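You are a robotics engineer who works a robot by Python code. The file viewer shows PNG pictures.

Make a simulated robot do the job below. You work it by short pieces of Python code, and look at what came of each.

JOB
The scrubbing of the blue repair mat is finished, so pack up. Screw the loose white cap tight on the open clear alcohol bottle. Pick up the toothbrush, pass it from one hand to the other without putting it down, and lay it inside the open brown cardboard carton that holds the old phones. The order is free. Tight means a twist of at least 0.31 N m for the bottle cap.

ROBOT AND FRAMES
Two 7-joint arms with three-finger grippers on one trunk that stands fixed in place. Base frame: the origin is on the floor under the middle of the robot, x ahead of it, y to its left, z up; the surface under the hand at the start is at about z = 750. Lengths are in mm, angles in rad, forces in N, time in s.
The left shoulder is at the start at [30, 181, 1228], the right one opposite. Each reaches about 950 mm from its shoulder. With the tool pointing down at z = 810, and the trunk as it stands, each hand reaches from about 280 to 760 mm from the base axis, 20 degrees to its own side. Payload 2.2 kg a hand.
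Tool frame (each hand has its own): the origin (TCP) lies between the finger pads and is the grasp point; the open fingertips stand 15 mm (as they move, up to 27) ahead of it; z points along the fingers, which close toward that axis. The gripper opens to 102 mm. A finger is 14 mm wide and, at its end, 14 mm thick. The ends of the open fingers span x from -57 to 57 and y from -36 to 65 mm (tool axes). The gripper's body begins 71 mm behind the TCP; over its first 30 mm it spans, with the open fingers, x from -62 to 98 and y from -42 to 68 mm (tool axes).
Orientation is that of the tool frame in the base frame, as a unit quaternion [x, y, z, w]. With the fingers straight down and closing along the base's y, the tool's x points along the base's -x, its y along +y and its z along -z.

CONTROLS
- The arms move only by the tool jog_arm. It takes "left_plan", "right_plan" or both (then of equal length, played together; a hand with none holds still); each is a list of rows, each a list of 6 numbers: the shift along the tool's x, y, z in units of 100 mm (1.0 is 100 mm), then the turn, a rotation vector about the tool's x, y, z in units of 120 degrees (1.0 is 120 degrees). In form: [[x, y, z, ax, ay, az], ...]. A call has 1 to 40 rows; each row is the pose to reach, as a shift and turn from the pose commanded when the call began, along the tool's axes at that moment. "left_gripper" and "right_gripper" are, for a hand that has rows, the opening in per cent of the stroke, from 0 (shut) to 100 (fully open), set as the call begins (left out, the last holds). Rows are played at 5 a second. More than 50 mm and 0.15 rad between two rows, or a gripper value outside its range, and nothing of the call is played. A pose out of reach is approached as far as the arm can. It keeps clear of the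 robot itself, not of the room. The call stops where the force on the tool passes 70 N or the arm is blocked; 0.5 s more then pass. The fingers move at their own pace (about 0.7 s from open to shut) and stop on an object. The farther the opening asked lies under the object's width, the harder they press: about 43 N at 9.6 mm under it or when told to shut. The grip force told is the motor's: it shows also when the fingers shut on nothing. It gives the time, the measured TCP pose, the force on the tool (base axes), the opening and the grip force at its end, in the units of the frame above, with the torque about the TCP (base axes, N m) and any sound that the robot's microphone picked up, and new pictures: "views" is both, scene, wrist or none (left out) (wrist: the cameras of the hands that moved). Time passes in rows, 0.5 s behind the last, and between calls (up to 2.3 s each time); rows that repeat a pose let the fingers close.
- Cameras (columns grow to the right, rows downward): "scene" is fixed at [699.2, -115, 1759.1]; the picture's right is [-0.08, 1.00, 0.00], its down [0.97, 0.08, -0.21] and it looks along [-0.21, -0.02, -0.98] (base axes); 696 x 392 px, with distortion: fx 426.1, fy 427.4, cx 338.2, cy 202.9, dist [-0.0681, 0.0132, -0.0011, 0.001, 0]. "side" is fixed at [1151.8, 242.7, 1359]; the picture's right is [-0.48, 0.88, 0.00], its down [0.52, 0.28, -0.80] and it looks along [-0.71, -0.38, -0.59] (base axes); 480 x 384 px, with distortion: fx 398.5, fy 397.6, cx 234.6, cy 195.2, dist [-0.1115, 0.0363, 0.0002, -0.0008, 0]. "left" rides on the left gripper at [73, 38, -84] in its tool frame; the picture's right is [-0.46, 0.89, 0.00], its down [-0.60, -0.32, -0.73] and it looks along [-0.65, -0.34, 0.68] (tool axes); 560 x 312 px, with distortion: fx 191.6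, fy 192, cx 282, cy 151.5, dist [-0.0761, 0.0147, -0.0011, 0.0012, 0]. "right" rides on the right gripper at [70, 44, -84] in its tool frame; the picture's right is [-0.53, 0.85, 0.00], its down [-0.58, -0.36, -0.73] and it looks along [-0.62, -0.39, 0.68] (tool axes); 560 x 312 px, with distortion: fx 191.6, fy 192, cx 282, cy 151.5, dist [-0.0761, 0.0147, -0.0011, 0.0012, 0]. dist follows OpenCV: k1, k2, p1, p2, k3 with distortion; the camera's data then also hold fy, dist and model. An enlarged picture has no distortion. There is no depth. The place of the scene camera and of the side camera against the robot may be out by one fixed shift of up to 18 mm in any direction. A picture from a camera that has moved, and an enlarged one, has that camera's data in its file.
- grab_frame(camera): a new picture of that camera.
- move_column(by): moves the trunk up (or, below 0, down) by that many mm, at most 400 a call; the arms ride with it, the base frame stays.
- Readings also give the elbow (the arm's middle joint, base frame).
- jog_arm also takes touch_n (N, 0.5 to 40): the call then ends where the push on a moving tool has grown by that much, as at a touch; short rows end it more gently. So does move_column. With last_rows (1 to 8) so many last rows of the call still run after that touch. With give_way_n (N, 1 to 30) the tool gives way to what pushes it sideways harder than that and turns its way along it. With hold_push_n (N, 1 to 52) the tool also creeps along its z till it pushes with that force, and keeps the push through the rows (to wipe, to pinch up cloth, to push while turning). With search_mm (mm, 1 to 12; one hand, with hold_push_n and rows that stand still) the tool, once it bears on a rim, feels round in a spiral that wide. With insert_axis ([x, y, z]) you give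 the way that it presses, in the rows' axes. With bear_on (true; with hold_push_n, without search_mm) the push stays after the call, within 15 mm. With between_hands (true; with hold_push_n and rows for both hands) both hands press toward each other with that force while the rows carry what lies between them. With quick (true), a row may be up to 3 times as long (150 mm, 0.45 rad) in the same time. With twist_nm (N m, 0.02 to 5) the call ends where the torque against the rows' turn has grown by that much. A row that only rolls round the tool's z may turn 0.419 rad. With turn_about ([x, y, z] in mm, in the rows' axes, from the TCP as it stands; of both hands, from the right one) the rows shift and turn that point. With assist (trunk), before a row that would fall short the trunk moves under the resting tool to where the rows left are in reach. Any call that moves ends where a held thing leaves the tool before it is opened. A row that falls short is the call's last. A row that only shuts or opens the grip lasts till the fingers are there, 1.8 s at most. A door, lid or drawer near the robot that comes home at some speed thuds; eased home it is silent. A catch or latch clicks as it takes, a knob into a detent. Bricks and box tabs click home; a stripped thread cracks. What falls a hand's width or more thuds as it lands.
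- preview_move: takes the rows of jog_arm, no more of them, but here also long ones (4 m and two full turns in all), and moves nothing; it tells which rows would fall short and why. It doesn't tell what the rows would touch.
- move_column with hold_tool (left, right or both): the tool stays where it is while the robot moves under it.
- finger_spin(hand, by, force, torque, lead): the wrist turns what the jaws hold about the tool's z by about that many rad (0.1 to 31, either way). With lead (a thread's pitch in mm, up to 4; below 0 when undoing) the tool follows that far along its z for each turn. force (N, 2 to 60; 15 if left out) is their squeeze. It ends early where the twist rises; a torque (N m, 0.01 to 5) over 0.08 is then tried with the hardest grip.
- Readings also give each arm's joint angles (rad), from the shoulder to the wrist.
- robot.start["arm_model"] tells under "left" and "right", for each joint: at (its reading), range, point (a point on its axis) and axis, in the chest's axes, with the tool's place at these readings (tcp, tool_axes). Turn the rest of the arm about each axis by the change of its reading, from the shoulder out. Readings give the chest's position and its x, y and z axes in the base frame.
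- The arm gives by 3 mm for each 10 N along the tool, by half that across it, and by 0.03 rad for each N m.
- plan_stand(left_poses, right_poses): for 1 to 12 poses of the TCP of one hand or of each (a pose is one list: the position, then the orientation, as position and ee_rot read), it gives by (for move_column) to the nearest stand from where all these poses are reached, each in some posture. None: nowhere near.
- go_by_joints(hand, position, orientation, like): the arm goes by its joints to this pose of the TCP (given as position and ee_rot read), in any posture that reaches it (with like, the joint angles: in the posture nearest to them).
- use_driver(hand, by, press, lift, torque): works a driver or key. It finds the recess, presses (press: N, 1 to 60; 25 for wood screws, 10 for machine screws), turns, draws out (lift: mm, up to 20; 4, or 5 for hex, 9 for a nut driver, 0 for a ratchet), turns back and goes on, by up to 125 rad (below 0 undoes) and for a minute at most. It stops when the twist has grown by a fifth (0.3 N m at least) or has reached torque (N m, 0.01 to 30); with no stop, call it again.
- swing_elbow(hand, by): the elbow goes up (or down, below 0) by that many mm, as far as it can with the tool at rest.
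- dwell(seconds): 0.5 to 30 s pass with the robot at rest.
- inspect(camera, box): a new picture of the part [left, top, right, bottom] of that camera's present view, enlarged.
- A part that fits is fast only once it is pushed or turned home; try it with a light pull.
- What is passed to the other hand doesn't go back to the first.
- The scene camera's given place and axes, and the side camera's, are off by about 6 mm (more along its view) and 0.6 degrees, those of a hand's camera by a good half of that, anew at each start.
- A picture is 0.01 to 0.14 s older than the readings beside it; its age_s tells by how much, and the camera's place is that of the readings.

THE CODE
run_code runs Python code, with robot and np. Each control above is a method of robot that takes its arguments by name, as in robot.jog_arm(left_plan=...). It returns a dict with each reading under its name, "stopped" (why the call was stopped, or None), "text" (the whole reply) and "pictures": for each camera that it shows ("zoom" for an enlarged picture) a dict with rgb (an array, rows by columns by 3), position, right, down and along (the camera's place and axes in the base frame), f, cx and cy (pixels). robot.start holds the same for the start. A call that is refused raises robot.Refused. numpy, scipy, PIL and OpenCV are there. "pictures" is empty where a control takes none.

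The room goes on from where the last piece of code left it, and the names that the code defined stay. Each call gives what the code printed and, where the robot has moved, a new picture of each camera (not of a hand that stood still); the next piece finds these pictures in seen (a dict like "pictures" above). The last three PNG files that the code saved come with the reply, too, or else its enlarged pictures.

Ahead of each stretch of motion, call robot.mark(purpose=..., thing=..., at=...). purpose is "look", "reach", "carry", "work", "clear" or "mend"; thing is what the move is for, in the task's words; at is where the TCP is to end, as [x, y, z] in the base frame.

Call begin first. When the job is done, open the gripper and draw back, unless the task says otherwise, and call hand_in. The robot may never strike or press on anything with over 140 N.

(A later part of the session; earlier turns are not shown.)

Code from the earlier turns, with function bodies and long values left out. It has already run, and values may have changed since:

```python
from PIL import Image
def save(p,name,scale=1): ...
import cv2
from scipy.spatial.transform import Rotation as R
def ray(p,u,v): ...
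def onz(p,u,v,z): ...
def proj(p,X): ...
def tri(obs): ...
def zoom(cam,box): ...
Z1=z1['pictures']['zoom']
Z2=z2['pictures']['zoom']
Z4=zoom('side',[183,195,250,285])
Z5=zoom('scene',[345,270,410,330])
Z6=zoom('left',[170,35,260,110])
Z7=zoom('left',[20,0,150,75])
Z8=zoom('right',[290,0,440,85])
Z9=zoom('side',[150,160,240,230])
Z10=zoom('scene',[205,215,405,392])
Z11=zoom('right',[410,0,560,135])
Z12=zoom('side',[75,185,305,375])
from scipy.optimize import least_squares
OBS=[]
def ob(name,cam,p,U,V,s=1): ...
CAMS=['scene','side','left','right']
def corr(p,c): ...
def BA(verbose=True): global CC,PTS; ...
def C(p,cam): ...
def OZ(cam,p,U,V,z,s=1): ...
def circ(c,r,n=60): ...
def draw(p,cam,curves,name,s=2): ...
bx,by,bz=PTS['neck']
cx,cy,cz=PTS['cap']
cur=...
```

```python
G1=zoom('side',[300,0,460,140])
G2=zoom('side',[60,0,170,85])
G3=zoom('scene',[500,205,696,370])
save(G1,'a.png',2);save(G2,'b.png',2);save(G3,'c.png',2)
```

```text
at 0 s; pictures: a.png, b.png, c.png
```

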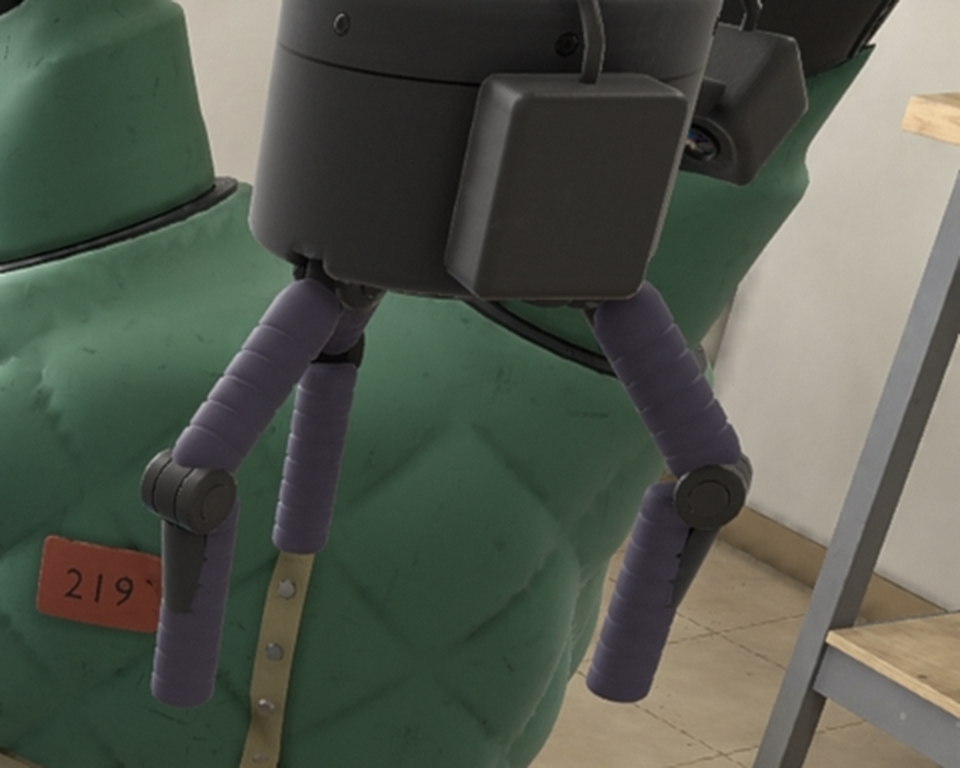

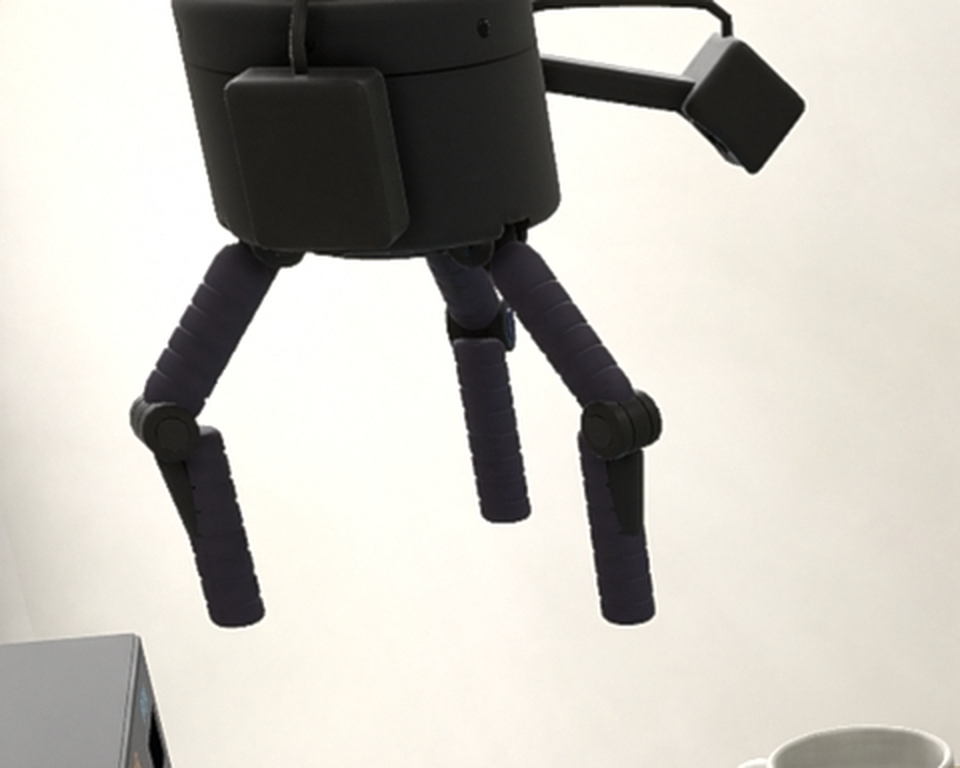

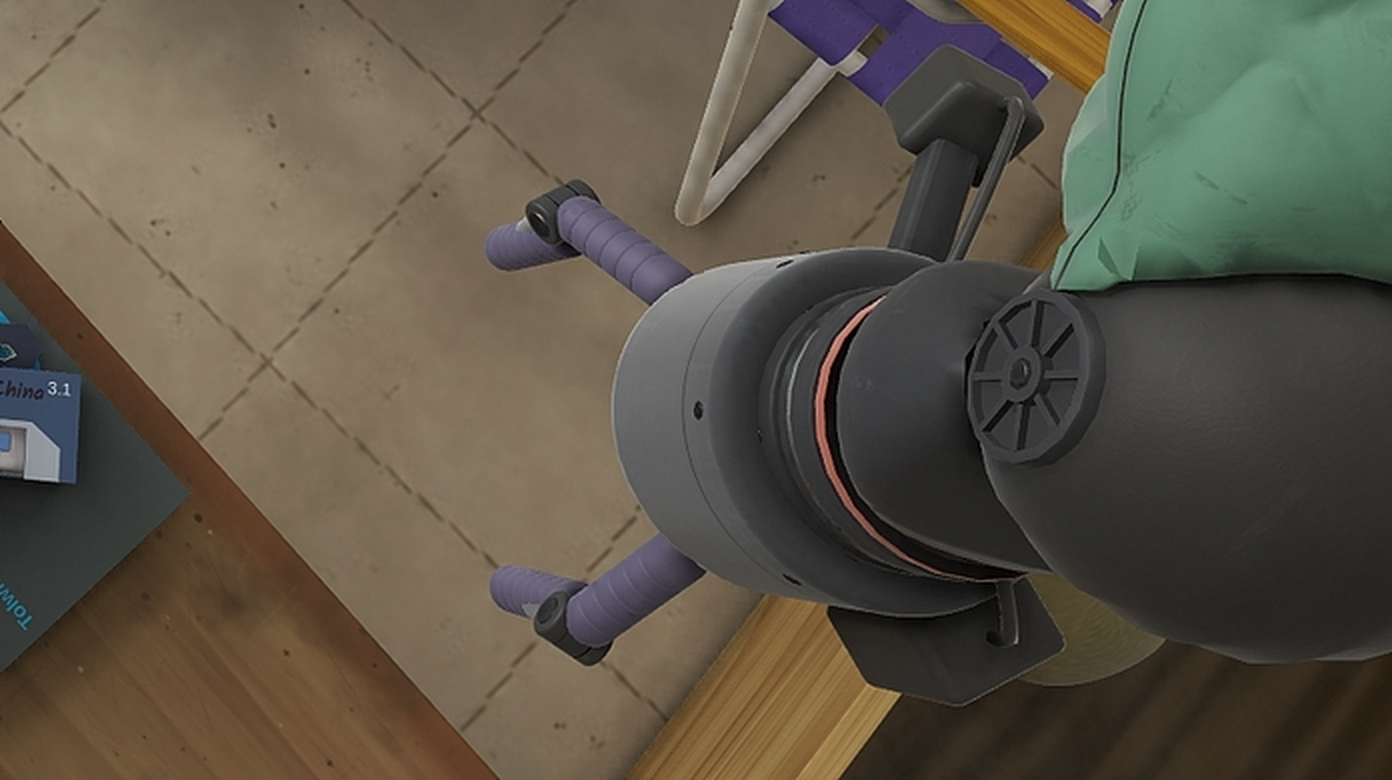

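```python
ST=robot.start
def pose(st,h): return np.array(st[h+'_position'],float),R.from_quat(st[h+'_ee_rot']).as_matrix()
def tipcurves(P,M,gap,tz=15.5):
    out=[]
    for a in (90,210,330):
        c=np.array([np.cos(np.radians(a)),np.sin(np.radians(a)),0])*(gap/2+7)
        for z in (tz,tz-48): out.append(P+circ(c+[0,0,z],7)@M.T)
    out.append(P+circ([0,0,-71],42)@M.T)
    return out
PL,ML=pose(ST,'left');PR,MR=pose(ST,'right')
draw(G1,'side',tipcurves(PL,ML,100),'a.png');draw(G2,'side',tipcurves(PR,MR,100),'b.png');draw(G3,'scene',tipcurves(PL,ML,100),'c.png')
```

```text
at 0 s; pictures: a.png, b.png, c.png
```

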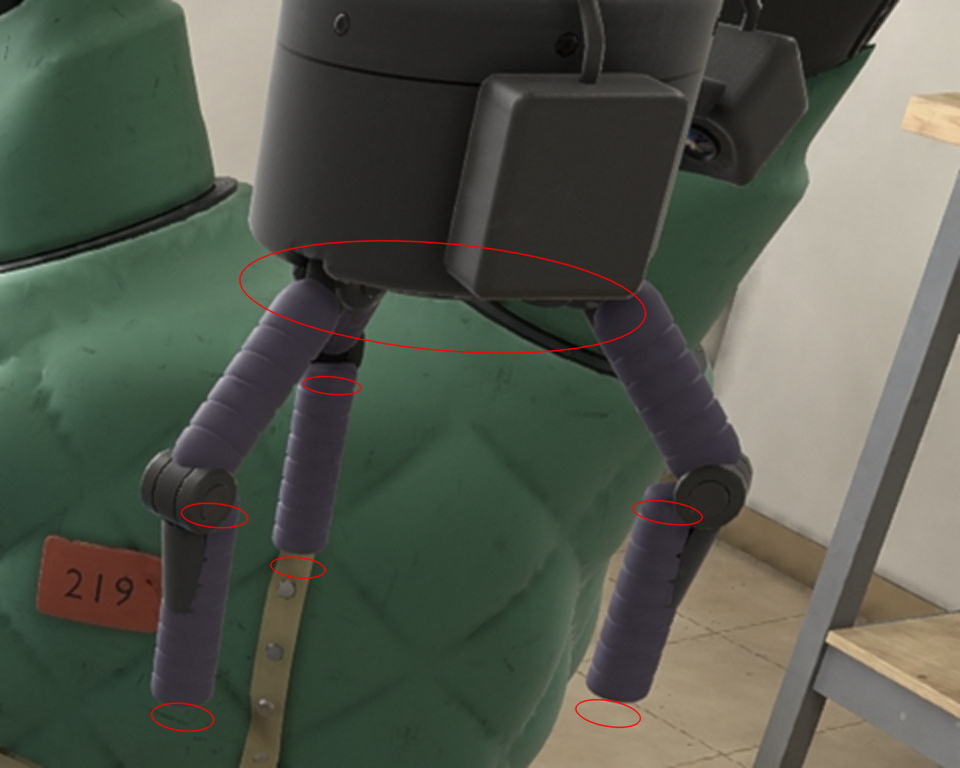

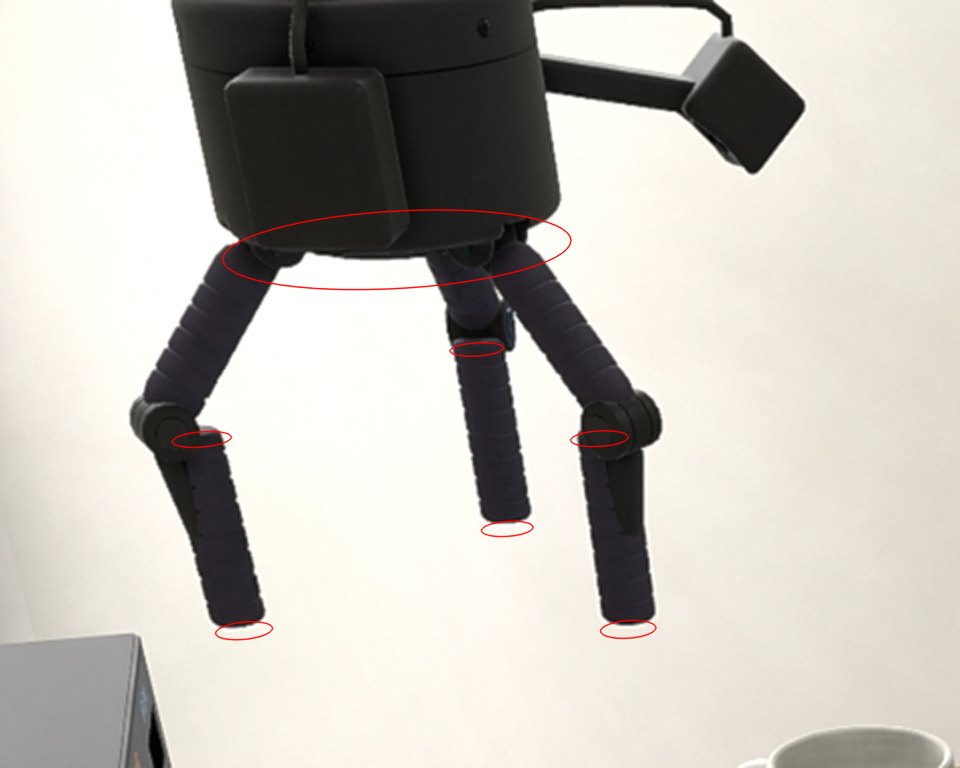

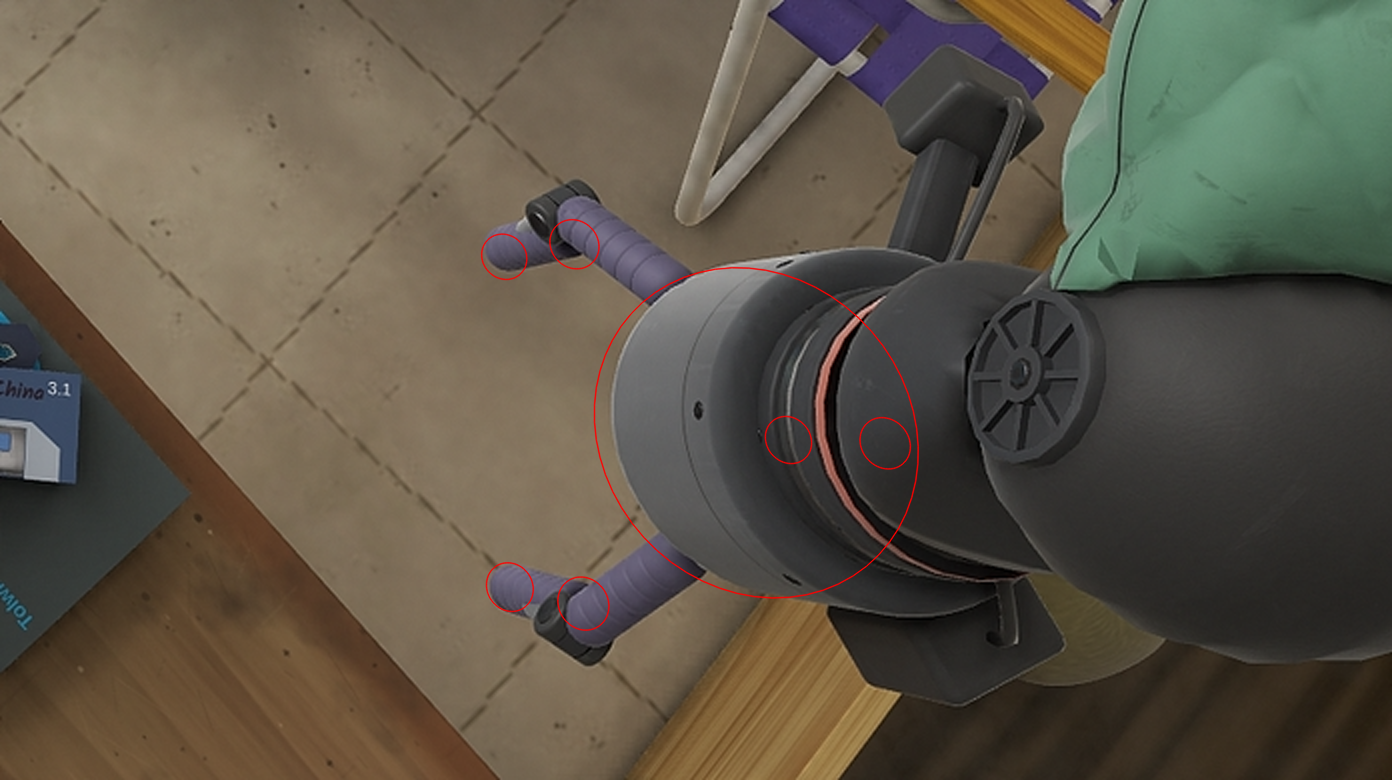

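```python
KN=[]
def tipX(st,h,a,tz=15.5,gap=None):
    P,M=pose(st,h); g=st[h+'_finger_gap'] if gap is None else gap
    return P+M@np.array([np.cos(np.radians(a))*(g/2+7),np.sin(np.radians(a))*(g/2+7),tz])
def kn(X,cam,p,U,V,s=2,sig=1.0): KN.append((np.array(X),cam,p,(U+.5)/s-.5,(V+.5)/s-.5,sig))
for a,uv in {90:(618,688),210:(183,694),330:(300,545)}.items(): kn(tipX(ST,'left',a),'side',G1,*uv)
for a,uv in {90:(628,617),210:(237,620),330:(506,516)}.items(): kn(tipX(ST,'right',a),'side',G2,*uv)
for a,uv in {210:(512,588),330:(507,248)}.items(): kn(tipX(ST,'left',a),'scene',G3,*uv)
def BA(verbose=True,show=None):
    global CC,PTS
    names=sorted({o[0] for o in OBS})
    X0=np.array([tri([o[2:] for o in OBS if o[0]==n])[0] for n in names])
    def unpack(x):
        cc={c:np.r_[x[6*i:6*i+6], x[24:27] if i<2 else np.zeros(3)] for i,c in enumerate(CAMS)}
        return cc,dict(zip(names,x[27:].reshape(-1,3)))
    def res(x):
        cc,P=unpack(x); r=[]
        for n,c,p,u,v in OBS:
            q=corr(p,cc[c]); d=np.linalg.norm(P[n]-q['position'])
            o,dd=ray(q,u,v); r+=list(np.cross(P[n]-o,dd)/(0.35+0.0003*d))
        for X,c,p,u,v,sig in KN:
            o,dd=ray(corr(p,cc[c]),u,v); r+=list(np.cross(X-o,dd)/sig)
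        for i,c in enumerate(CAMS):
            k=1 if i<2 else .6
            r+=list(x[6*i:6*i+3]/(0.007*k))+list(x[6*i+3:6*i+6]/(np.array([3.5,3.5,7])*k))
        r+=list(x[24:27]/8)
        return np.array(r)
    sol=least_squares(res,np.r_[np.zeros(27),X0.ravel()],x_scale='jac',loss='soft_l1',f_scale=2,max_nfev=25)
    CC,PTS=unpack(sol.x)
    cov=np.linalg.inv(sol.jac.T@sol.jac); sd=np.sqrt(np.diag(cov))[27:].reshape(-1,3)
    if verbose:
        for c in CAMS: print(c,np.round(np.degrees(CC[c][:3]),2),np.round(CC[c][3:],1))
        for n,s_ in zip(names,sd):
            if show and n not in show: continue
            es=[]
            for o in OBS:
                if o[0]==n:
                    oo,dd=ray(corr(o[2],CC[o[1]]),o[3],o[4]); es.append(round(float(np.linalg.norm(np.cross(PTS[n]-oo,dd))),1))
            print(n,np.round(PTS[n],1),np.round(s_,1),es)
        print('known',[round(float(np.linalg.norm(np.cross(X-ray(corr(p,CC[c]),u,v)[0],ray(corr(p,CC[c]),u,v)[1]))),1) for X,c,p,u,v,sig in KN])
BA()
AM=robot.start['arm_model']
def fk(h,q,chest=None):
    m=AM[h]; Rm=np.eye(3); t=np.zeros(3); pts=[]
    for a,p,q0,qi in zip(m['axis'],m['point'],m['at'],q):
        a=np.array(a);a=a/np.linalg.norm(a);p=np.array(p)
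        pts.append(Rm@p+t)
        Ri=R.from_rotvec(a*(qi-q0)).as_matrix()
        t=t+Rm@(p-Ri@p); Rm=Rm@Ri
    c=np.array(ST['chest position']) if chest is None else np.array(chest); A=np.array(ST['chest axes']).T
    return c+A@(Rm@np.array(m['tcp'])+t), A@Rm@np.array(m['tool_axes']).T, c+np.array(pts)@A.T
def ik(h,P,M,q0,chest=None,w=2.0):
    rg=np.array(AM[h]['range']); q0=np.clip(q0,rg[:,0]+.011,rg[:,1]-.011)
    def f(q):
        p,m,_=fk(h,q,chest); return np.r_[p-P,200*R.from_matrix(m@M.T).as_rotvec(),w*(q-q0)]
    s=least_squares(f,q0,bounds=(rg[:,0]+.01,rg[:,1]-.01))
    return s.x,np.linalg.norm(s.fun[:6])
print(fk('left',ST['left_joint angles']))
# plan view
def ortho(p,cam,z,x0,x1,y0,y1,s=2):
    xs=np.arange(x0,x1,1/s); ys=np.arange(y0,y1,1/s)
    X,Y=np.meshgrid(xs,ys,indexing='ij')
    uv=proj(C(p,cam),np.stack([X.ravel(),Y.ravel(),0*X.ravel()+z],1)).reshape(X.shape+(2,)).astype(np.float32)
    im=cv2.remap(np.asarray(p['rgb']).astype(np.uint8),uv[...,0],uv[...,1],cv2.INTER_CUBIC)
    return im
def grid(im,x0,x1,y0,y1,s,step=50):
    for x in range(int(np.ceil(x0/step))*step,x1,step):
        cv2.line(im,(0,int((x-x0)*s)),(im.shape[1],int((x-x0)*s)),(255,255,0),1);cv2.putText(im,str(x),(2,int((x-x0)*s)-2),0,.4,(255,255,0))
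    for y in range(int(np.ceil(y0/step))*step,y1,step):
        cv2.line(im,(int((y-y0)*s),0),(int((y-y0)*s),im.shape[0]),(255,255,0),1);cv2.putText(im,str(y),(int((y-y0)*s)+2,12),0,.4,(255,255,0))
    return im
Z13=zoom('scene',[200,150,470,392])
Image.fromarray(grid(ortho(Z13,'scene',760,380,960,-420,170,1.6),380,960,-420,170,1.6)).save('a.png')
```

```text
scene [-0.08  0.03  0.61] [ 3.4  0.2 11.6 -5.2  4.3 -6.9]
side [ 0.43  0.08 -0.16] [-1.9 -1.7  2.3 -5.2  4.3 -6.9]
left [ 0.04 -0.07 -0.05] [ 1.4 -1.   1.9  0.   0.   0. ]
right [-0.12  0.1  -0.24] [-0.3 -0.2  4.6  0.   0.   0. ]
c1 [ 616.3 -184.2  793.8] [1.4 1.2 1.6] [0.5, 0.3, 0.2]
c2 [818.7  18.7 793.6] [1.3 1.  1.8] [0.1, 0.2, 0.2, 0.1]
c3 [ 739.9 -311.9  852.1] [1.2 1.6 1.8] [0.6, 0.5]
cap [ 488.2 -147.6  768. ] [1.7 1.3 2. ] [0.8, 0.3, 0.4]
crack [ 769.5 -113.6  762.6] [1.3 1.2 1.9] [0.4, 0.2, 0.1]
drop [ 482.  -261.4  753.5] [1.8 1.6 2.1] [0.3, 0.4, 0.1]
fBR [714.1  73.7 825.1] [1.3 0.8 1.7] [0.5, 0.0, 0.4]
fTL [662.7  -5.3 825. ] [1.3 0.9 1.6] [0.1, 0.2, 0.3]
fTR [664.5  75.1 825.9] [1.3 0.8 1.6] [0.2, 0.1, 0.1]
gem [ 561.  -320.5  756.5] [1.6 1.5 1.8] [0.3, 0.3, 0.3, 1.0]
green0 [ 498.6 -266.4  768.4] [1.8 1.6 2. ] [1.3, 0.1, 0.8]
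head [ 432.3 -362.   765.5] [2.  2.  2.2] [0.6, 1.0, 0.7]
m1 [819.9  31.  794.6] [1.3 1.  1.8] [0.5, 0.1, 0.3, 0.1]
m2 [715.2 134.8 794.2] [1.4 0.9 1.8] [0.2, 0.3, 0.2]
m3 [707.3 -81.6 793.1] [1.3 1.1 1.9] [0.4, 0.3]
neck [696.5 -40.1 939.6] [1.  0.8 1.3] [0.1, 0.1]
sq1 [ 426.  -389.6  754.1] [2.1 2.1 2.2] [0.8, 0.1, 0.5]
sq2 [ 464.1 -188.7  752.9] [1.8 1.4 2.1] [0.6, 0.3, 0.3]
sq3 [ 532.2 -257.8  752.7] [1.7 1.6 2. ] [0.3, 0.2, 0.3]
swab1 [ 658.4 -296.   757.2] [1.5 1.5 2.2] [0.0, 0.0]
tail [ 539.1 -209.2  759. ] [1.7 1.4 2. ] [1.0, 0.4, 0.6]
tip [606.5 -72.3 823.3] [1.4 1.  2. ] [0.8, 0.4]
yel [ 586.3 -372.7  761.3] [1.6 1.8 2.6] [0.3, 0.1]
known [0.8, 0.4, 0.5, 0.8, 1.1, 0.5, 1.1, 1.0]
(array([ 672.07,  171.26, 1168.15]), array([[-1., -0.,  0.],
       [-0.,  1.,  0.],
       [-0.,  0., -1.]]), array([[  29.9 ,  124.83, 1070.9 ],
       [  29.87,  182.3 , 1228.25],
       [ 173.12,  209.05, 1345.82],
       [ 332.33,  228.88, 1449.37],
       [ 448.66,  218.11, 1455.9 ],
       [ 671.18,  171.22, 1396.66],
       [ 671.42,  171.29, 1326.66]]))
at 0 s; pictures: a.png
```

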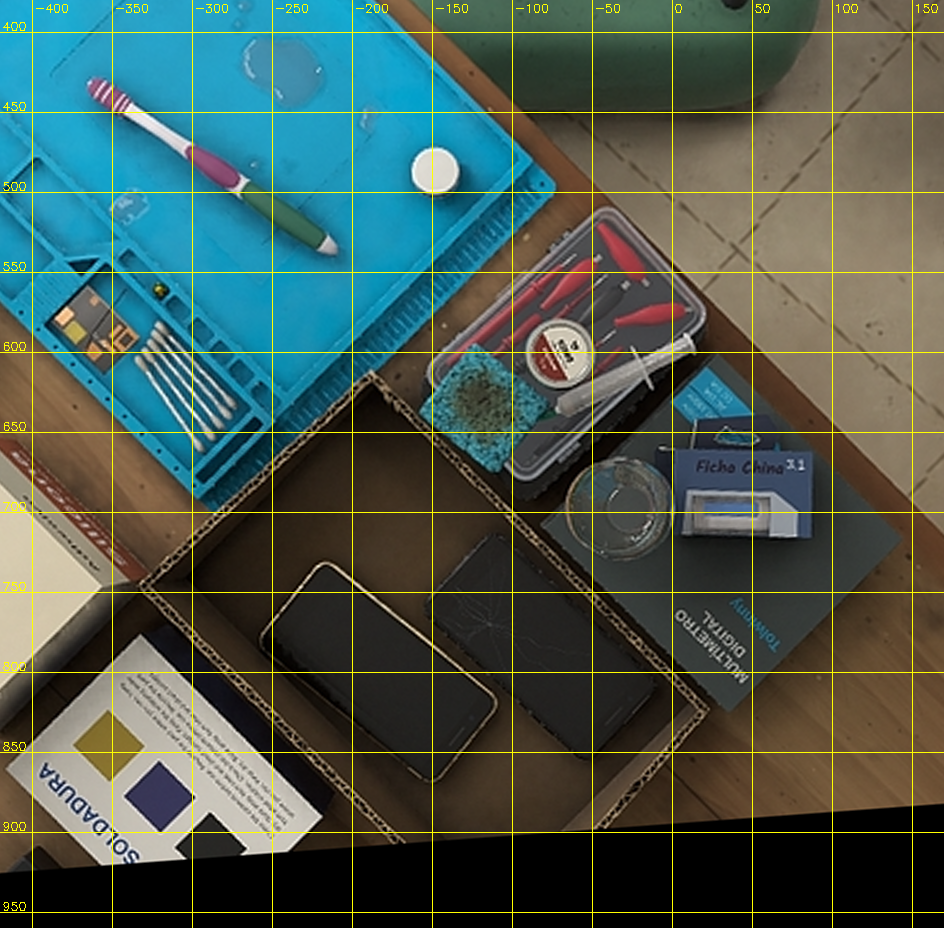

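```python
bx,by,bz=PTS['neck']
def prof(cam,p,U,V,s,c=None):
    c=np.array([bx,by]) if c is None else c
    o,d=ray(C(p,cam),(U+.5)/s-.5,(V+.5)/s-.5)
    t=((c-o[:2])@d[:2])/(d[:2]@d[:2]); X=o+t*d
    return round(float(X[2]),1),round(float(np.linalg.norm(X[:2]-c)),1)
for uv in [(387,112),(388,165),(365,195),(345,225),(331,258),(323,290),(320,320),(325,400),(331,500),(335,600),(508,112),(510,160),(540,195),(565,228),(582,270),(588,310),(590,400),(591,500),(590,580)]:
    print(uv,prof('side',Z4,*uv,2))
cur=[circ([bx,by,z],r) for z,r in[(bz,12.3),(bz-14,12.3),(900,27.5),(890,28),(830,28),(797,27)]]
draw(Z4,'side',cur,'a.png')
def tool(zdir,ang,ref):
    # tool frame with z along zdir, whose direction at tool angle 'ang' (deg) points to ref
    z=np.array(zdir,float);z/=np.linalg.norm(z); r=np.array(ref,float); r=r-z*(r@z); r/=np.linalg.norm(r)
    return np.stack([r,np.cross(z,r),z],1)@R.from_euler('z',-ang,degrees=True).as_matrix()
def az(a,el=0): a,el=np.radians([a,el]); return np.array([np.cos(a)*np.cos(el),np.sin(a)*np.cos(el),np.sin(el)])
UP=np.array([0,0,1.]);DN=-UP
def p7(P,M): return [float(v) for v in np.r_[P,R.from_matrix(M).as_quat()]]
MLb=tool(az(-88,-15),120,UP); PLb=np.array([bx,by,857])+az(2)*11.7
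MRb=tool(DN,30,az(321)); PRb=np.array([bx,by,956.]); MRc=tool(DN,30,az(265)); PRc=np.r_[PTS['cap'][:2],782.5]
for dz in (0,-100,-150,-200,-250):
    ch=np.array(ST['chest position'])+[0,0,dz]
    print(dz,'L',*ik('left',PLb,MLb,np.array(ST['left_joint angles']),ch),'| R',*ik('right',PRb,MRb,np.r_[ST['right_joint angles'][:6],-2],ch), ik('right',PRb+[0,0,40],MRb,np.r_[ST['right_joint angles'][:6],-2],ch)[1])
print(robot.plan_stand(left_poses=[p7(PLb,MLb),p7(PLb-MLb[:,2]*80,MLb)],right_poses=[p7(PRb,MRb),p7(PRb+[0,0,40],MRb),p7(PRc,MRc)])['text'])
Z14=zoom('side',[0,85,150,235]);Z15=zoom('scene',[0,120,250,360]);save(Z14,'b.png',2);save(Z15,'c.png',2)
```

```text
(387, 112) (940.2, 11.7)
(388, 165) (926.7, 12.0)
(365, 195) (919.4, 17.0)
(345, 225) (912.0, 21.4)
(331, 258) (903.6, 24.6)
(323, 290) (895.3, 26.7)
(320, 320) (887.2, 27.7)
(325, 400) (864.8, 27.8)
(331, 500) (835.5, 28.0)
(335, 600) (804.9, 28.7)
(508, 112) (939.0, 12.3)
(510, 160) (926.7, 12.5)
(540, 195) (917.6, 18.4)
(565, 228) (908.9, 23.4)
(582, 270) (897.8, 26.8)
(588, 310) (886.8, 28.0)
(590, 400) (861.5, 28.3)
(591, 500) (831.9, 28.4)
(590, 580) (807.3, 28.1)
0 L [ 0.15  1.98 -0.2   0.32 -2.16 -1.33  0.01] 9.09315373523665 | R [-0.17  1.25  0.06  0.85 -0.39  1.08 -2.61] 0.0730624383122541 0.07148077363409831
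-100 L [ 0.11  1.56 -0.08  0.75 -2.11 -1.26 -0.08] 0.15349296445558266 | R [-0.22  1.12  0.04  0.86 -0.36  1.22 -2.62] 0.07464581884238791 0.08111901752435657
-150 L [ 0.08  1.42 -0.06  0.87 -2.1  -1.24 -0.07] 0.12486012217113389 | R [-0.25  1.09  0.01  0.83 -0.35  1.32 -2.63] 0.08348374052943515 0.09754898457191556
-200 L [ 0.06  1.31 -0.06  0.95 -2.09 -1.23 -0.04] 0.11239389531114197 | R [-0.27  1.09 -0.03  0.77 -0.34  1.43 -2.65] 0.10273951292479598 0.13793076961348105
-250 L [ 0.03  1.22 -0.06  1.   -2.09 -1.24  0.01] 0.10645063185476554 | R [-0.29  1.12 -0.09  0.65 -0.33  1.57 -2.67] 0.1538989934032238 0.4395682254570598
by: None
at 0 s; pictures: scene, side, a.png, b.png, c.png
```

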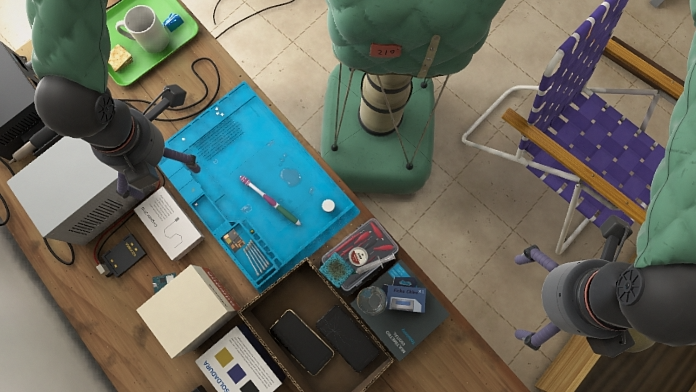

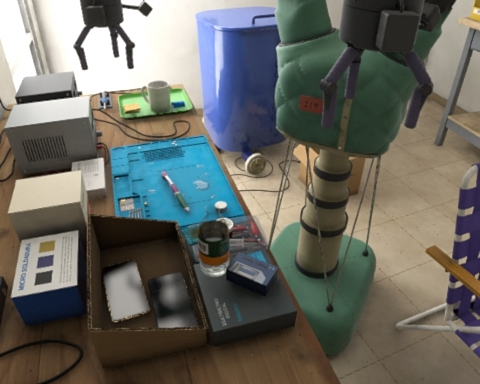

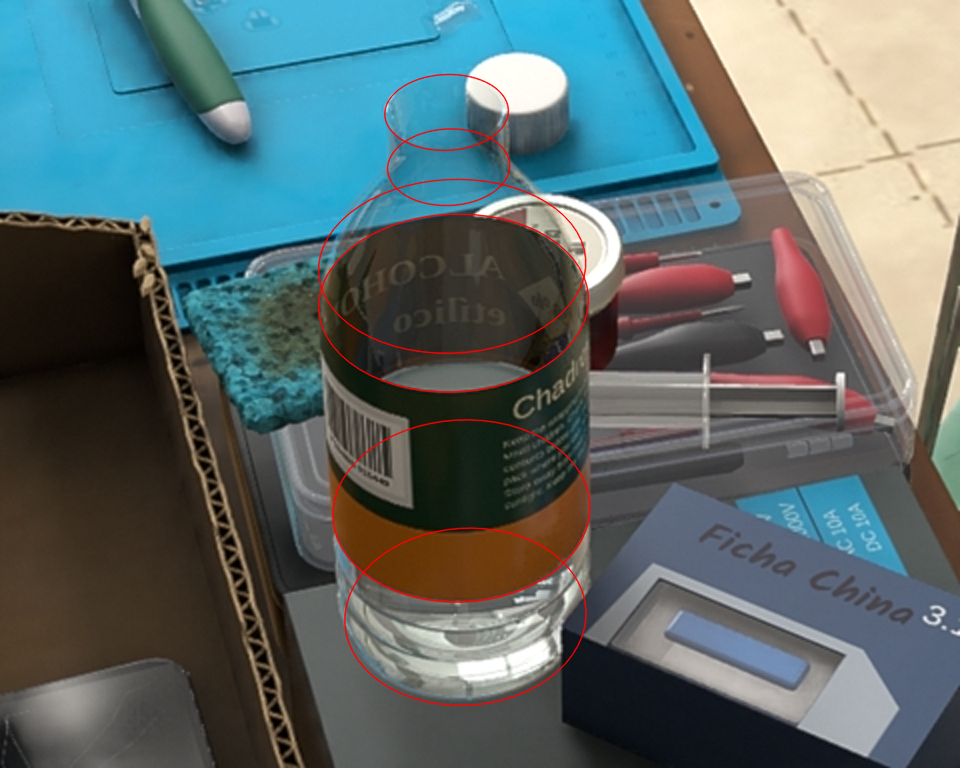

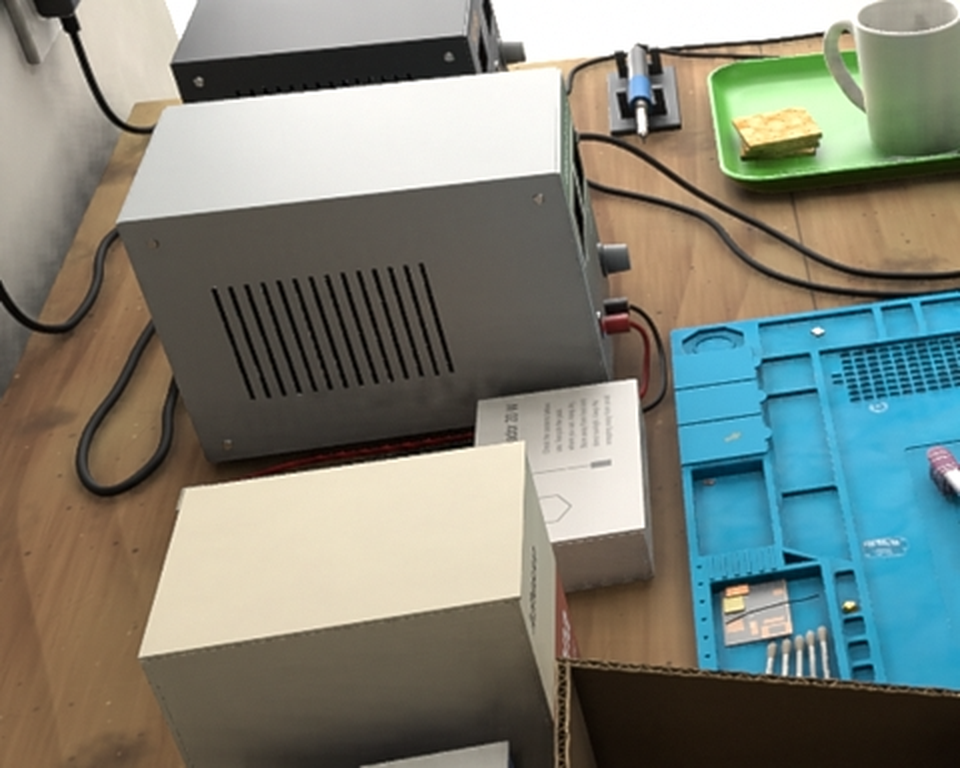

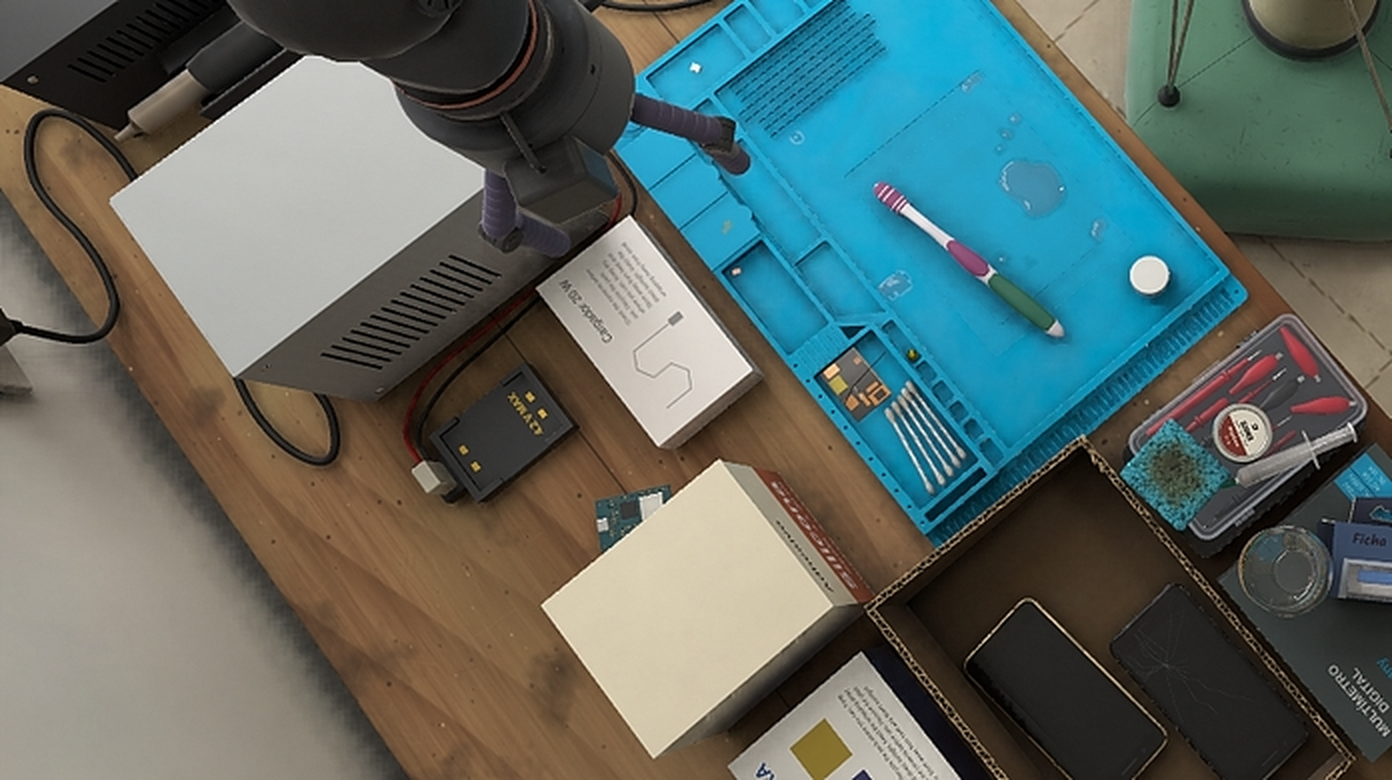

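```python
print('PSU corner',tri([(C(Z14,'side'),118/2,222/2),(C(Z15,'scene'),234/2,377/2)]), OZ('side',Z14,562,172,905,2))
print('silicona corner',tri([(C(Z14,'side'),520/2,597/2),(C(Z15,'scene'),833/2,606/2)]),tri([(C(Z14,'side'),522/2,443/2),(C(Z15,'scene'),719/2,460/2)]))
for nm,kw in {'Lb':dict(left_poses=[p7(PLb,MLb)]),'Lpre':dict(left_poses=[p7(PLb-MLb[:,2]*80,MLb)]),'Rb':dict(right_poses=[p7(PRb,MRb)]),'Rb+':dict(right_poses=[p7(PRb+[0,0,40],MRb)]),'Rc':dict(right_poses=[p7(PRc,MRc)])}.items():
    print(nm,robot.plan_stand(**kw)['text'])
from scipy.interpolate import CubicSpline
def rows_from(P0,M0,poses):
    out=[];prev=np.zeros(3)
    for P,M in poses:
        rv=R.from_matrix(M0.T@M).as_rotvec(); n=np.linalg.norm(rv)
        if n>1e-6:
            c=[rv/n*(n+2*np.pi*k) for k in(-1,0,1)]; rv=min(c,key=lambda v:np.linalg.norm(v-prev))
        prev=rv
        out.append([float(v) for v in np.r_[M0.T@(P-P0)/100,rv/np.radians(120)]])
    return out
def ease(n,a=0.25):
    t=np.arange(1,n+1)/n; v=1/(1-a)
    return np.where(t<a,v*t*t/(2*a),np.where(t>1-a,1-v*(1-t)**2/(2*a),v*(t-a/2)))
def bez(cp,s):
    cp=[np.array(c,float) for c in cp]
    while len(cp)>1: cp=[(1-s)*a+s*b for a,b in zip(cp[:-1],cp[1:])]
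    return cp[0]
def path(P0,M0,P1,M1,n,via=(),r0=0,r1=1,rv=None):
    rv=R.from_matrix(M0.T@M1).as_rotvec() if rv is None else np.array(rv)
    i0=int(round(r0*n));i1=int(round(r1*n)); sr=np.r_[np.zeros(i0),ease(i1-i0),np.ones(n-i1)]
    return [(bez([P0,*via,P1],s),M0@R.from_rotvec(rv*u).as_matrix()) for s,u in zip(ease(n),sr)]
def steps(P0,M0,ps):
    a=[(P0,M0)]+ps
    return round(max(np.linalg.norm(p[0]-q[0]) for p,q in zip(a,a[1:])),1),round(max(R.from_matrix(p[1].T@q[1]).magnitude() for p,q in zip(a,a[1:])),3)
pl=path(PL,ML,PLb-MLb[:,2]*80+[0,0,150],MLb,28); print(steps(PL,ML,pl))
print(robot.preview_move(left_plan=rows_from(PL,ML,pl+[(PLb+[0,0,150],MLb)]))['text'])
pr=path(PR,MR,PRc+[0,0,150],MRc,20)+path(PRc+[0,0,150],MRc,PRb+[0,0,190],MRb,15)+[(PRb+[0,0,150],MRb)]
print(robot.preview_move(right_plan=rows_from(PR,MR,pr))['text'])
```

```text
PSU corner (array([ 625.63, -720.22,  902.21]), [0.38026412659513786, 0.3802641265952559]) [ 475.16 -560.52  905.  ]
silicona corner (array([ 739.87, -325.46,  878.81]), [0.5688404312718834, 0.5688404312719207]) (array([ 654.64, -411.8 ,  878.13]), [0.16952629452892057, 0.16952629452898949])
Lb by: -300.0
Lpre by: -300.0
Rb by: 0.0
Rb+ by: 0.0
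Rc by: 0.0
(np.float64(9.1), 0.129)
every row is in reach
every row is in reach
at 0 s; pictures: scene, side
```

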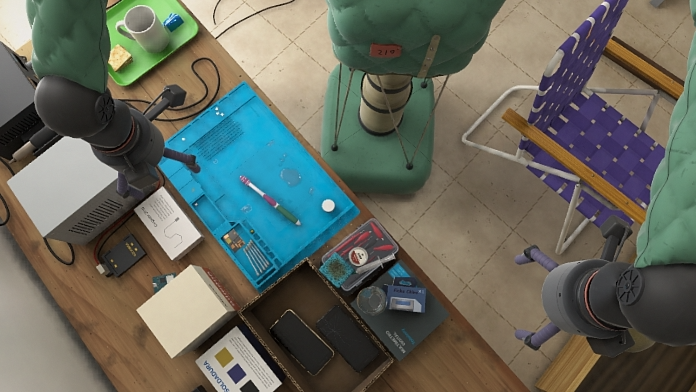

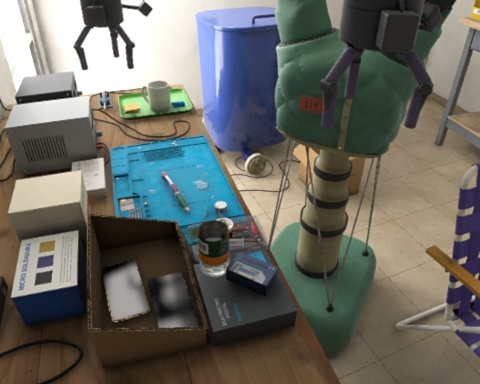

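```python
def tipz(g): return 15-np.sqrt(50**2-33**2)+np.sqrt(50**2-(g/2+15-33)**2)-0.3*(1-g/102)
def handpts(g):
    S=[];tz=tipz(g)
    for a in (90,210,330):
        e=az(a)
        for z in np.linspace(tz-5,tz-46,9): S.append([*(e*(g/2+7)+[0,0,z]),7.5])
        k=e*(g/2+15)+[0,0,tz-50]; S.append([*k,10])
        for t in np.linspace(0,1,7): S.append([*(k*(1-t)+t*(e*33+[0,0,-75])),8])
    for z in np.linspace(-82,-130,5):
        for a in range(0,360,20): S.append([*(az(a)*38+[0,0,z]),4.5])
    for z in (-85,-100,-118):
        for a in(135,150,165): S.append([*(az(a)*58+[0,0,z]),6])
    S.append([*(az(30)*92+[0,0,-94]),22]);S.append([*(az(30)*60+[0,0,-105]),10])
    for z in(-150,-180): S.append([0,0,z,36])
    S.append([0,0,-229,48])
    return np.array(S)
def hw(P,M,g):
    S=handpts(g); return P+S[:,:3]@M.T,S[:,3]
def sdbox(X,o,ang,la,lb,z0,z1):
    a=az(ang);b=az(ang-90);o=np.r_[o,0]
    q=np.abs(np.stack([(X-o)@a-la/2,(X-o)@b-lb/2,X[:,2]-(z0+z1)/2],1))-np.array([abs(la)/2,abs(lb)/2,(z1-z0)/2])
    return np.linalg.norm(np.maximum(q,0),axis=1)+np.minimum(q.max(1),0)
def sdcyl(X,c,r,z0,z1):
    q=np.stack([np.linalg.norm(X[:,:2]-c,axis=1)-r,np.abs(X[:,2]-(z0+z1)/2)-(z1-z0)/2],1)
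    return np.linalg.norm(np.maximum(q,0),axis=1)+np.minimum(q.max(1),0)
ea=az(45);eb=az(-45);c1=np.array([616.3,-184.2,0])
OBST={'table':lambda X:X[:,2]-753,'ficha':lambda X:sdbox(X,[662.5,-6],89,82,52,790,826),'multi':lambda X:sdbox(X,[707.3,-81.6],45,160,-148,750,794),
'bottle':lambda X:np.minimum(np.minimum(sdcyl(X,[bx,by],28,794,895),sdcyl(X,[bx,by],22,794,912)),sdcyl(X,[bx,by],15,794,943)),
'case':lambda X:sdbox(X,[612,-160],45,100,-160,750,808),'tin':lambda X:sdcyl(X,[606,-72],23,750,824),
'wall_near':lambda X:sdbox(X,c1[:2],45,287,6,750,794),'wall_far':lambda X:sdbox(X,(c1+eb*172)[:2],45,287,6,750,852),
'wall_end':lambda X:np.min([sdbox(X,(c1+eb*b)[:2],45,6,20,750,794+(b+20)/178*58) for b in range(0,160,20)],0),
'silic':lambda X:sdbox(X,[654.6,-411.8],45,122,160,750,879),'psu':lambda X:sdbox(X,[475,-560],45,-130,220,750,905)}
def clear(ps,g,skip=()):
    out={}
    for i,(P,M) in enumerate(ps):
        X,r=hw(P,M,g)
        for k,f in OBST.items():
            if k in skip: continue
            d=float((f(X)-r).min())
            if k not in out or d<out[k][0]: out[k]=(round(d,1),i)
    return {k:v for k,v in out.items() if v[0]<45}
def hh(pl,gl,pr,gr):
    o=[]
    for a,b in zip(pl,pr):
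        X,r=hw(*a,gl);Y,s=hw(*b,gr); o.append((np.linalg.norm(X[:,None]-Y[None],axis=2)-r[:,None]-s[None]).min())
    return round(float(min(o)),1),int(np.argmin(o))
PLb=np.array([bx,by,856])+az(2)*13.5
Lpre=PLb-MLb[:,2]*65
d=np.array([0,0,-160.])
pl=path(PL+d,ML,Lpre,MLb,32,via=[Lpre-MLb[:,2]*90+[0,0,20]],r1=0.85)
pr=path(PR+d,MR,PRc+[0,0,45],MRc,32,via=[PRc+[0,0,150]],r1=0.85)
print(steps(PL+d,ML,pl),clear(pl,100),steps(PR+d,MR,pr),clear(pr,60),hh(pl,100,pr,60))
print(clear([(PLb,MLb)],95),clear([(PLb+[-1.8,0,-4],MLb)],79))
print(hh([(PLb,MLb)]*24,79,[(PRb-[0,0,3],tool(DN,30,az(a))) for a in range(0,360,15)],40))
for dz in(130,160,190):
    print(dz,robot.preview_move(left_plan=rows_from(PL+[0,0,-dz],ML,pl+[(PLb+[8,0,-8],MLb)]))['text'],'|',robot.preview_move(right_plan=rows_from(PR+[0,0,-dz],MR,pr[1::2]+path(PRc,MRc,PRb+[8,0,40],MRb,10)+[(PRb+[8,0,0],MRb)]))['text'])
```

```text
(np.float64(8.7), 0.133) {'ficha': (11.2, 22), 'multi': (20.8, 31), 'bottle': (28.6, 31)} (np.float64(18.1), 0.099) {'case': (42.9, 31)} (178.7, 31)
{'ficha': (9.0, 0), 'multi': (5.6, 0), 'bottle': (5.3, 0), 'case': (37.6, 0), 'tin': (34.1, 0), 'wall_near': (14.2, 0)} {'ficha': (5.2, 0), 'multi': (7.1, 0), 'bottle': (-0.6, 0), 'case': (32.7, 0), 'tin': (34.6, 0), 'wall_near': (14.7, 0)}
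(10.1, 5)
130 every row is in reach | every row is in reach
160 every row is in reach | every row is in reach
190 every row is in reach | every row is in reach
at 0 s; pictures: scene, side
```

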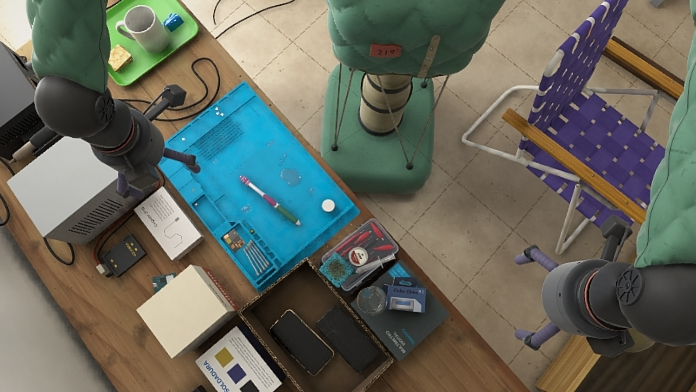

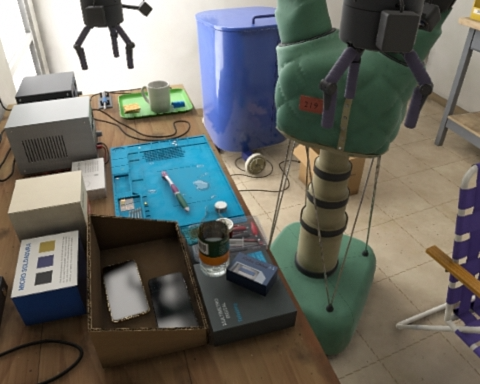

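```python
def show(r,hs=('left','right')):
    print('t',r['time_s'],'stopped:',r['stopped'])
    print('\n'.join(l for l in r['text'].split('\n')[1:] if not any(l.startswith(h) for h in ('left','right') if h not in hs) and not l.startswith('chest axes')))
L=lambda v:[round(float(a),1) for a in v]
robot.mark(purpose='reach',thing='white cap and alcohol bottle',at=L(PRc+[0,0,45]))
st=robot.move_column(by=-160); show(st)
P0,M0=pose(st,'left');P1,M1=pose(st,'right')
pl=path(P0,M0,Lpre,MLb,30,via=[Lpre-MLb[:,2]*85+[0,0,50]],r1=0.87)
pr=path(P1,M1,PRc+[0,0,45],MRc,30,via=[PRc+[0,0,150]],r1=0.87)
print(steps(P0,M0,pl),clear(pl,100))
rl=rows_from(P0,M0,pl);rr=rows_from(P1,M1,pr)
pv=robot.preview_move(left_plan=rl,right_plan=rr)['text'];print(pv)
if st['stopped'] is None and 'every row' in pv:
    st=robot.jog_arm(left_plan=rl,right_plan=rr,left_gripper=100,right_gripper=52);show(st)
    print(Lpre,PRc+[0,0,45])
```

```text
t 2.9 stopped: None
left_position: [675.3, 166.5, 1003.3]
left_ee_rot: [0.0, 1.0, 0.002, -0.001]
left_ft_force: [-0.9, 0.1, -0.5]
left_wrist_torque: [0.0, 0.0, -0.05]
left_finger_gap: 100.1
left_finger_force: 0.0
left_joint angles: [-0.106, 0.86, -0.04, 1.061, -0.361, 1.314, 0.208]
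left_elbow: [332.7, 227.1, 1289.5]
right_position: [508.3, -412.2, 932.3]
right_ee_rot: [-0.001, 1.0, 0.001, -0.001]
right_ft_force: [-0.1, -0.5, -0.2]
right_wrist_torque: [0.01, 0.02, -0.03]
right_finger_gap: 99.8
right_finger_force: 0.0
right_joint angles: [0.37, 0.33, 0.237, 1.543, -0.405, 0.939, -0.145]
right_elbow: [209.6, -356.7, 1340.0]
trunk travel left (down, up): [-152.0, 388.0]
chest position: [4.3, -1.5, 1067.2]
(np.float64(9.3), 0.139) {'ficha': (12.5, 29), 'multi': (20.8, 29), 'bottle': (28.6, 29)}
every row is in reach
t 10.5 stopped: None
left_position: [707.7, 25.6, 875.5]
left_ee_rot: [0.762, 0.219, -0.146, 0.592]
left_ft_force: [0.4, 0.2, -0.3]
left_wrist_torque: [0.0, -0.03, 0.02]
left_finger_gap: 100.1
left_finger_force: 0.2
left_joint angles: [0.157, 1.119, 0.71, 0.134, 0.969, 1.436, -3.026]
left_elbow: [366.9, 231.5, 1045.6]
right_position: [488.6, -147.0, 829.3]
right_ee_rot: [0.842, -0.539, 0.001, 0.001]
right_ft_force: [-1.0, -0.1, -0.1]
right_wrist_torque: [0.01, 0.0, -0.03]
right_finger_gap: 50.6
right_finger_force: 0.1
right_joint angles: [-0.065, 0.456, 0.403, 1.758, -0.618, 0.637, -1.417]
right_elbow: [277.8, -254.3, 1319.4]
left joints allow a turn about the tool's z of: [0.0, -6.109]
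right joints allow a turn about the tool's z of: [4.538, -1.571]
trunk travel left (down, up): [-152.0, 388.0]
chest position: [4.1, -0.2, 1067.5]
[707.75  23.13 872.82] [ 488.23 -147.55  827.5 ]
at 10 s; pictures: scene, right, left, side
```

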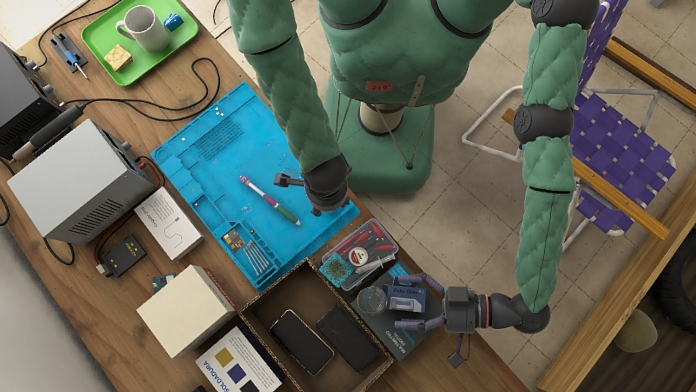

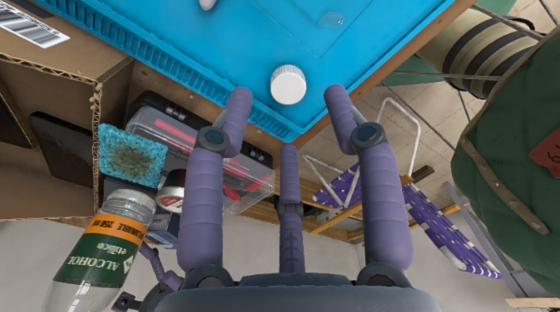

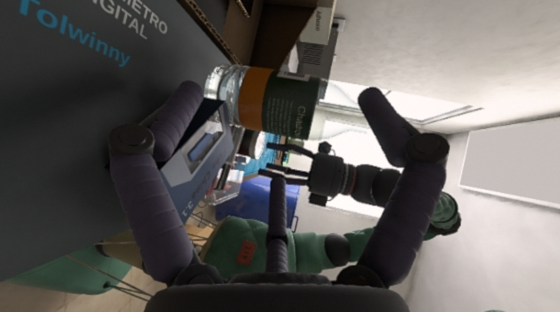

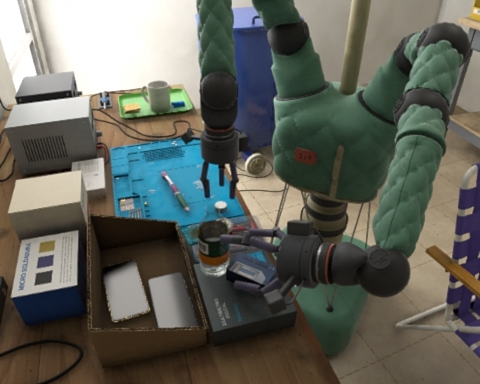

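```python
S1=st
P0,M0=pose(st,'left');P1,M1=pose(st,'right')
print('left rot err (tool axes,deg)',np.degrees(R.from_matrix(MLb.T@M0).as_rotvec()))
print(ik('left',P0,M0,np.array(st['left_joint angles']),st['chest position']))
print(ik('left',PLb,MLb,np.array(st['left_joint angles']),st['chest position']))
print(robot.preview_move(left_plan=rows_from(P0,M0,path(P0,M0,PLb,MLb,8)))['text'])
A1=zoom('right',[240,50,340,120]);A2=zoom('left',[190,45,390,160]);A3=zoom('scene',[345,262,485,372])
cx,cy,cz=PTS['cap']
cur=[circ([bx,by,z],r) for z,r in[(bz,12.3),(bz-14,12.3),(890,28),(830,28),(795,26)]]
draw(A1,'right',[circ([cx,cy,cz],14.7),circ([cx,cy,753],14.7)]+tipcurves(P1,M1,50.6,tipz(50.6)),'a.png')
draw(A2,'left',cur,'b.png',2.5);draw(A3,'scene',cur+tipcurves(P0,M0,100),'c.png')
```

```text
left rot err (tool axes,deg) [-0.19  0.09  0.06]
(array([ 0.16,  1.18,  0.69,  0.06,  0.96,  1.46, -2.99]), np.float64(0.006121882152317573))
(array([ 0.08,  1.27,  0.64,  0.07,  0.99,  1.37, -2.99]), np.float64(0.009053968430525975))
every row is in reach
at 10 s; pictures: scene, side, a.png, b.png, c.png
```

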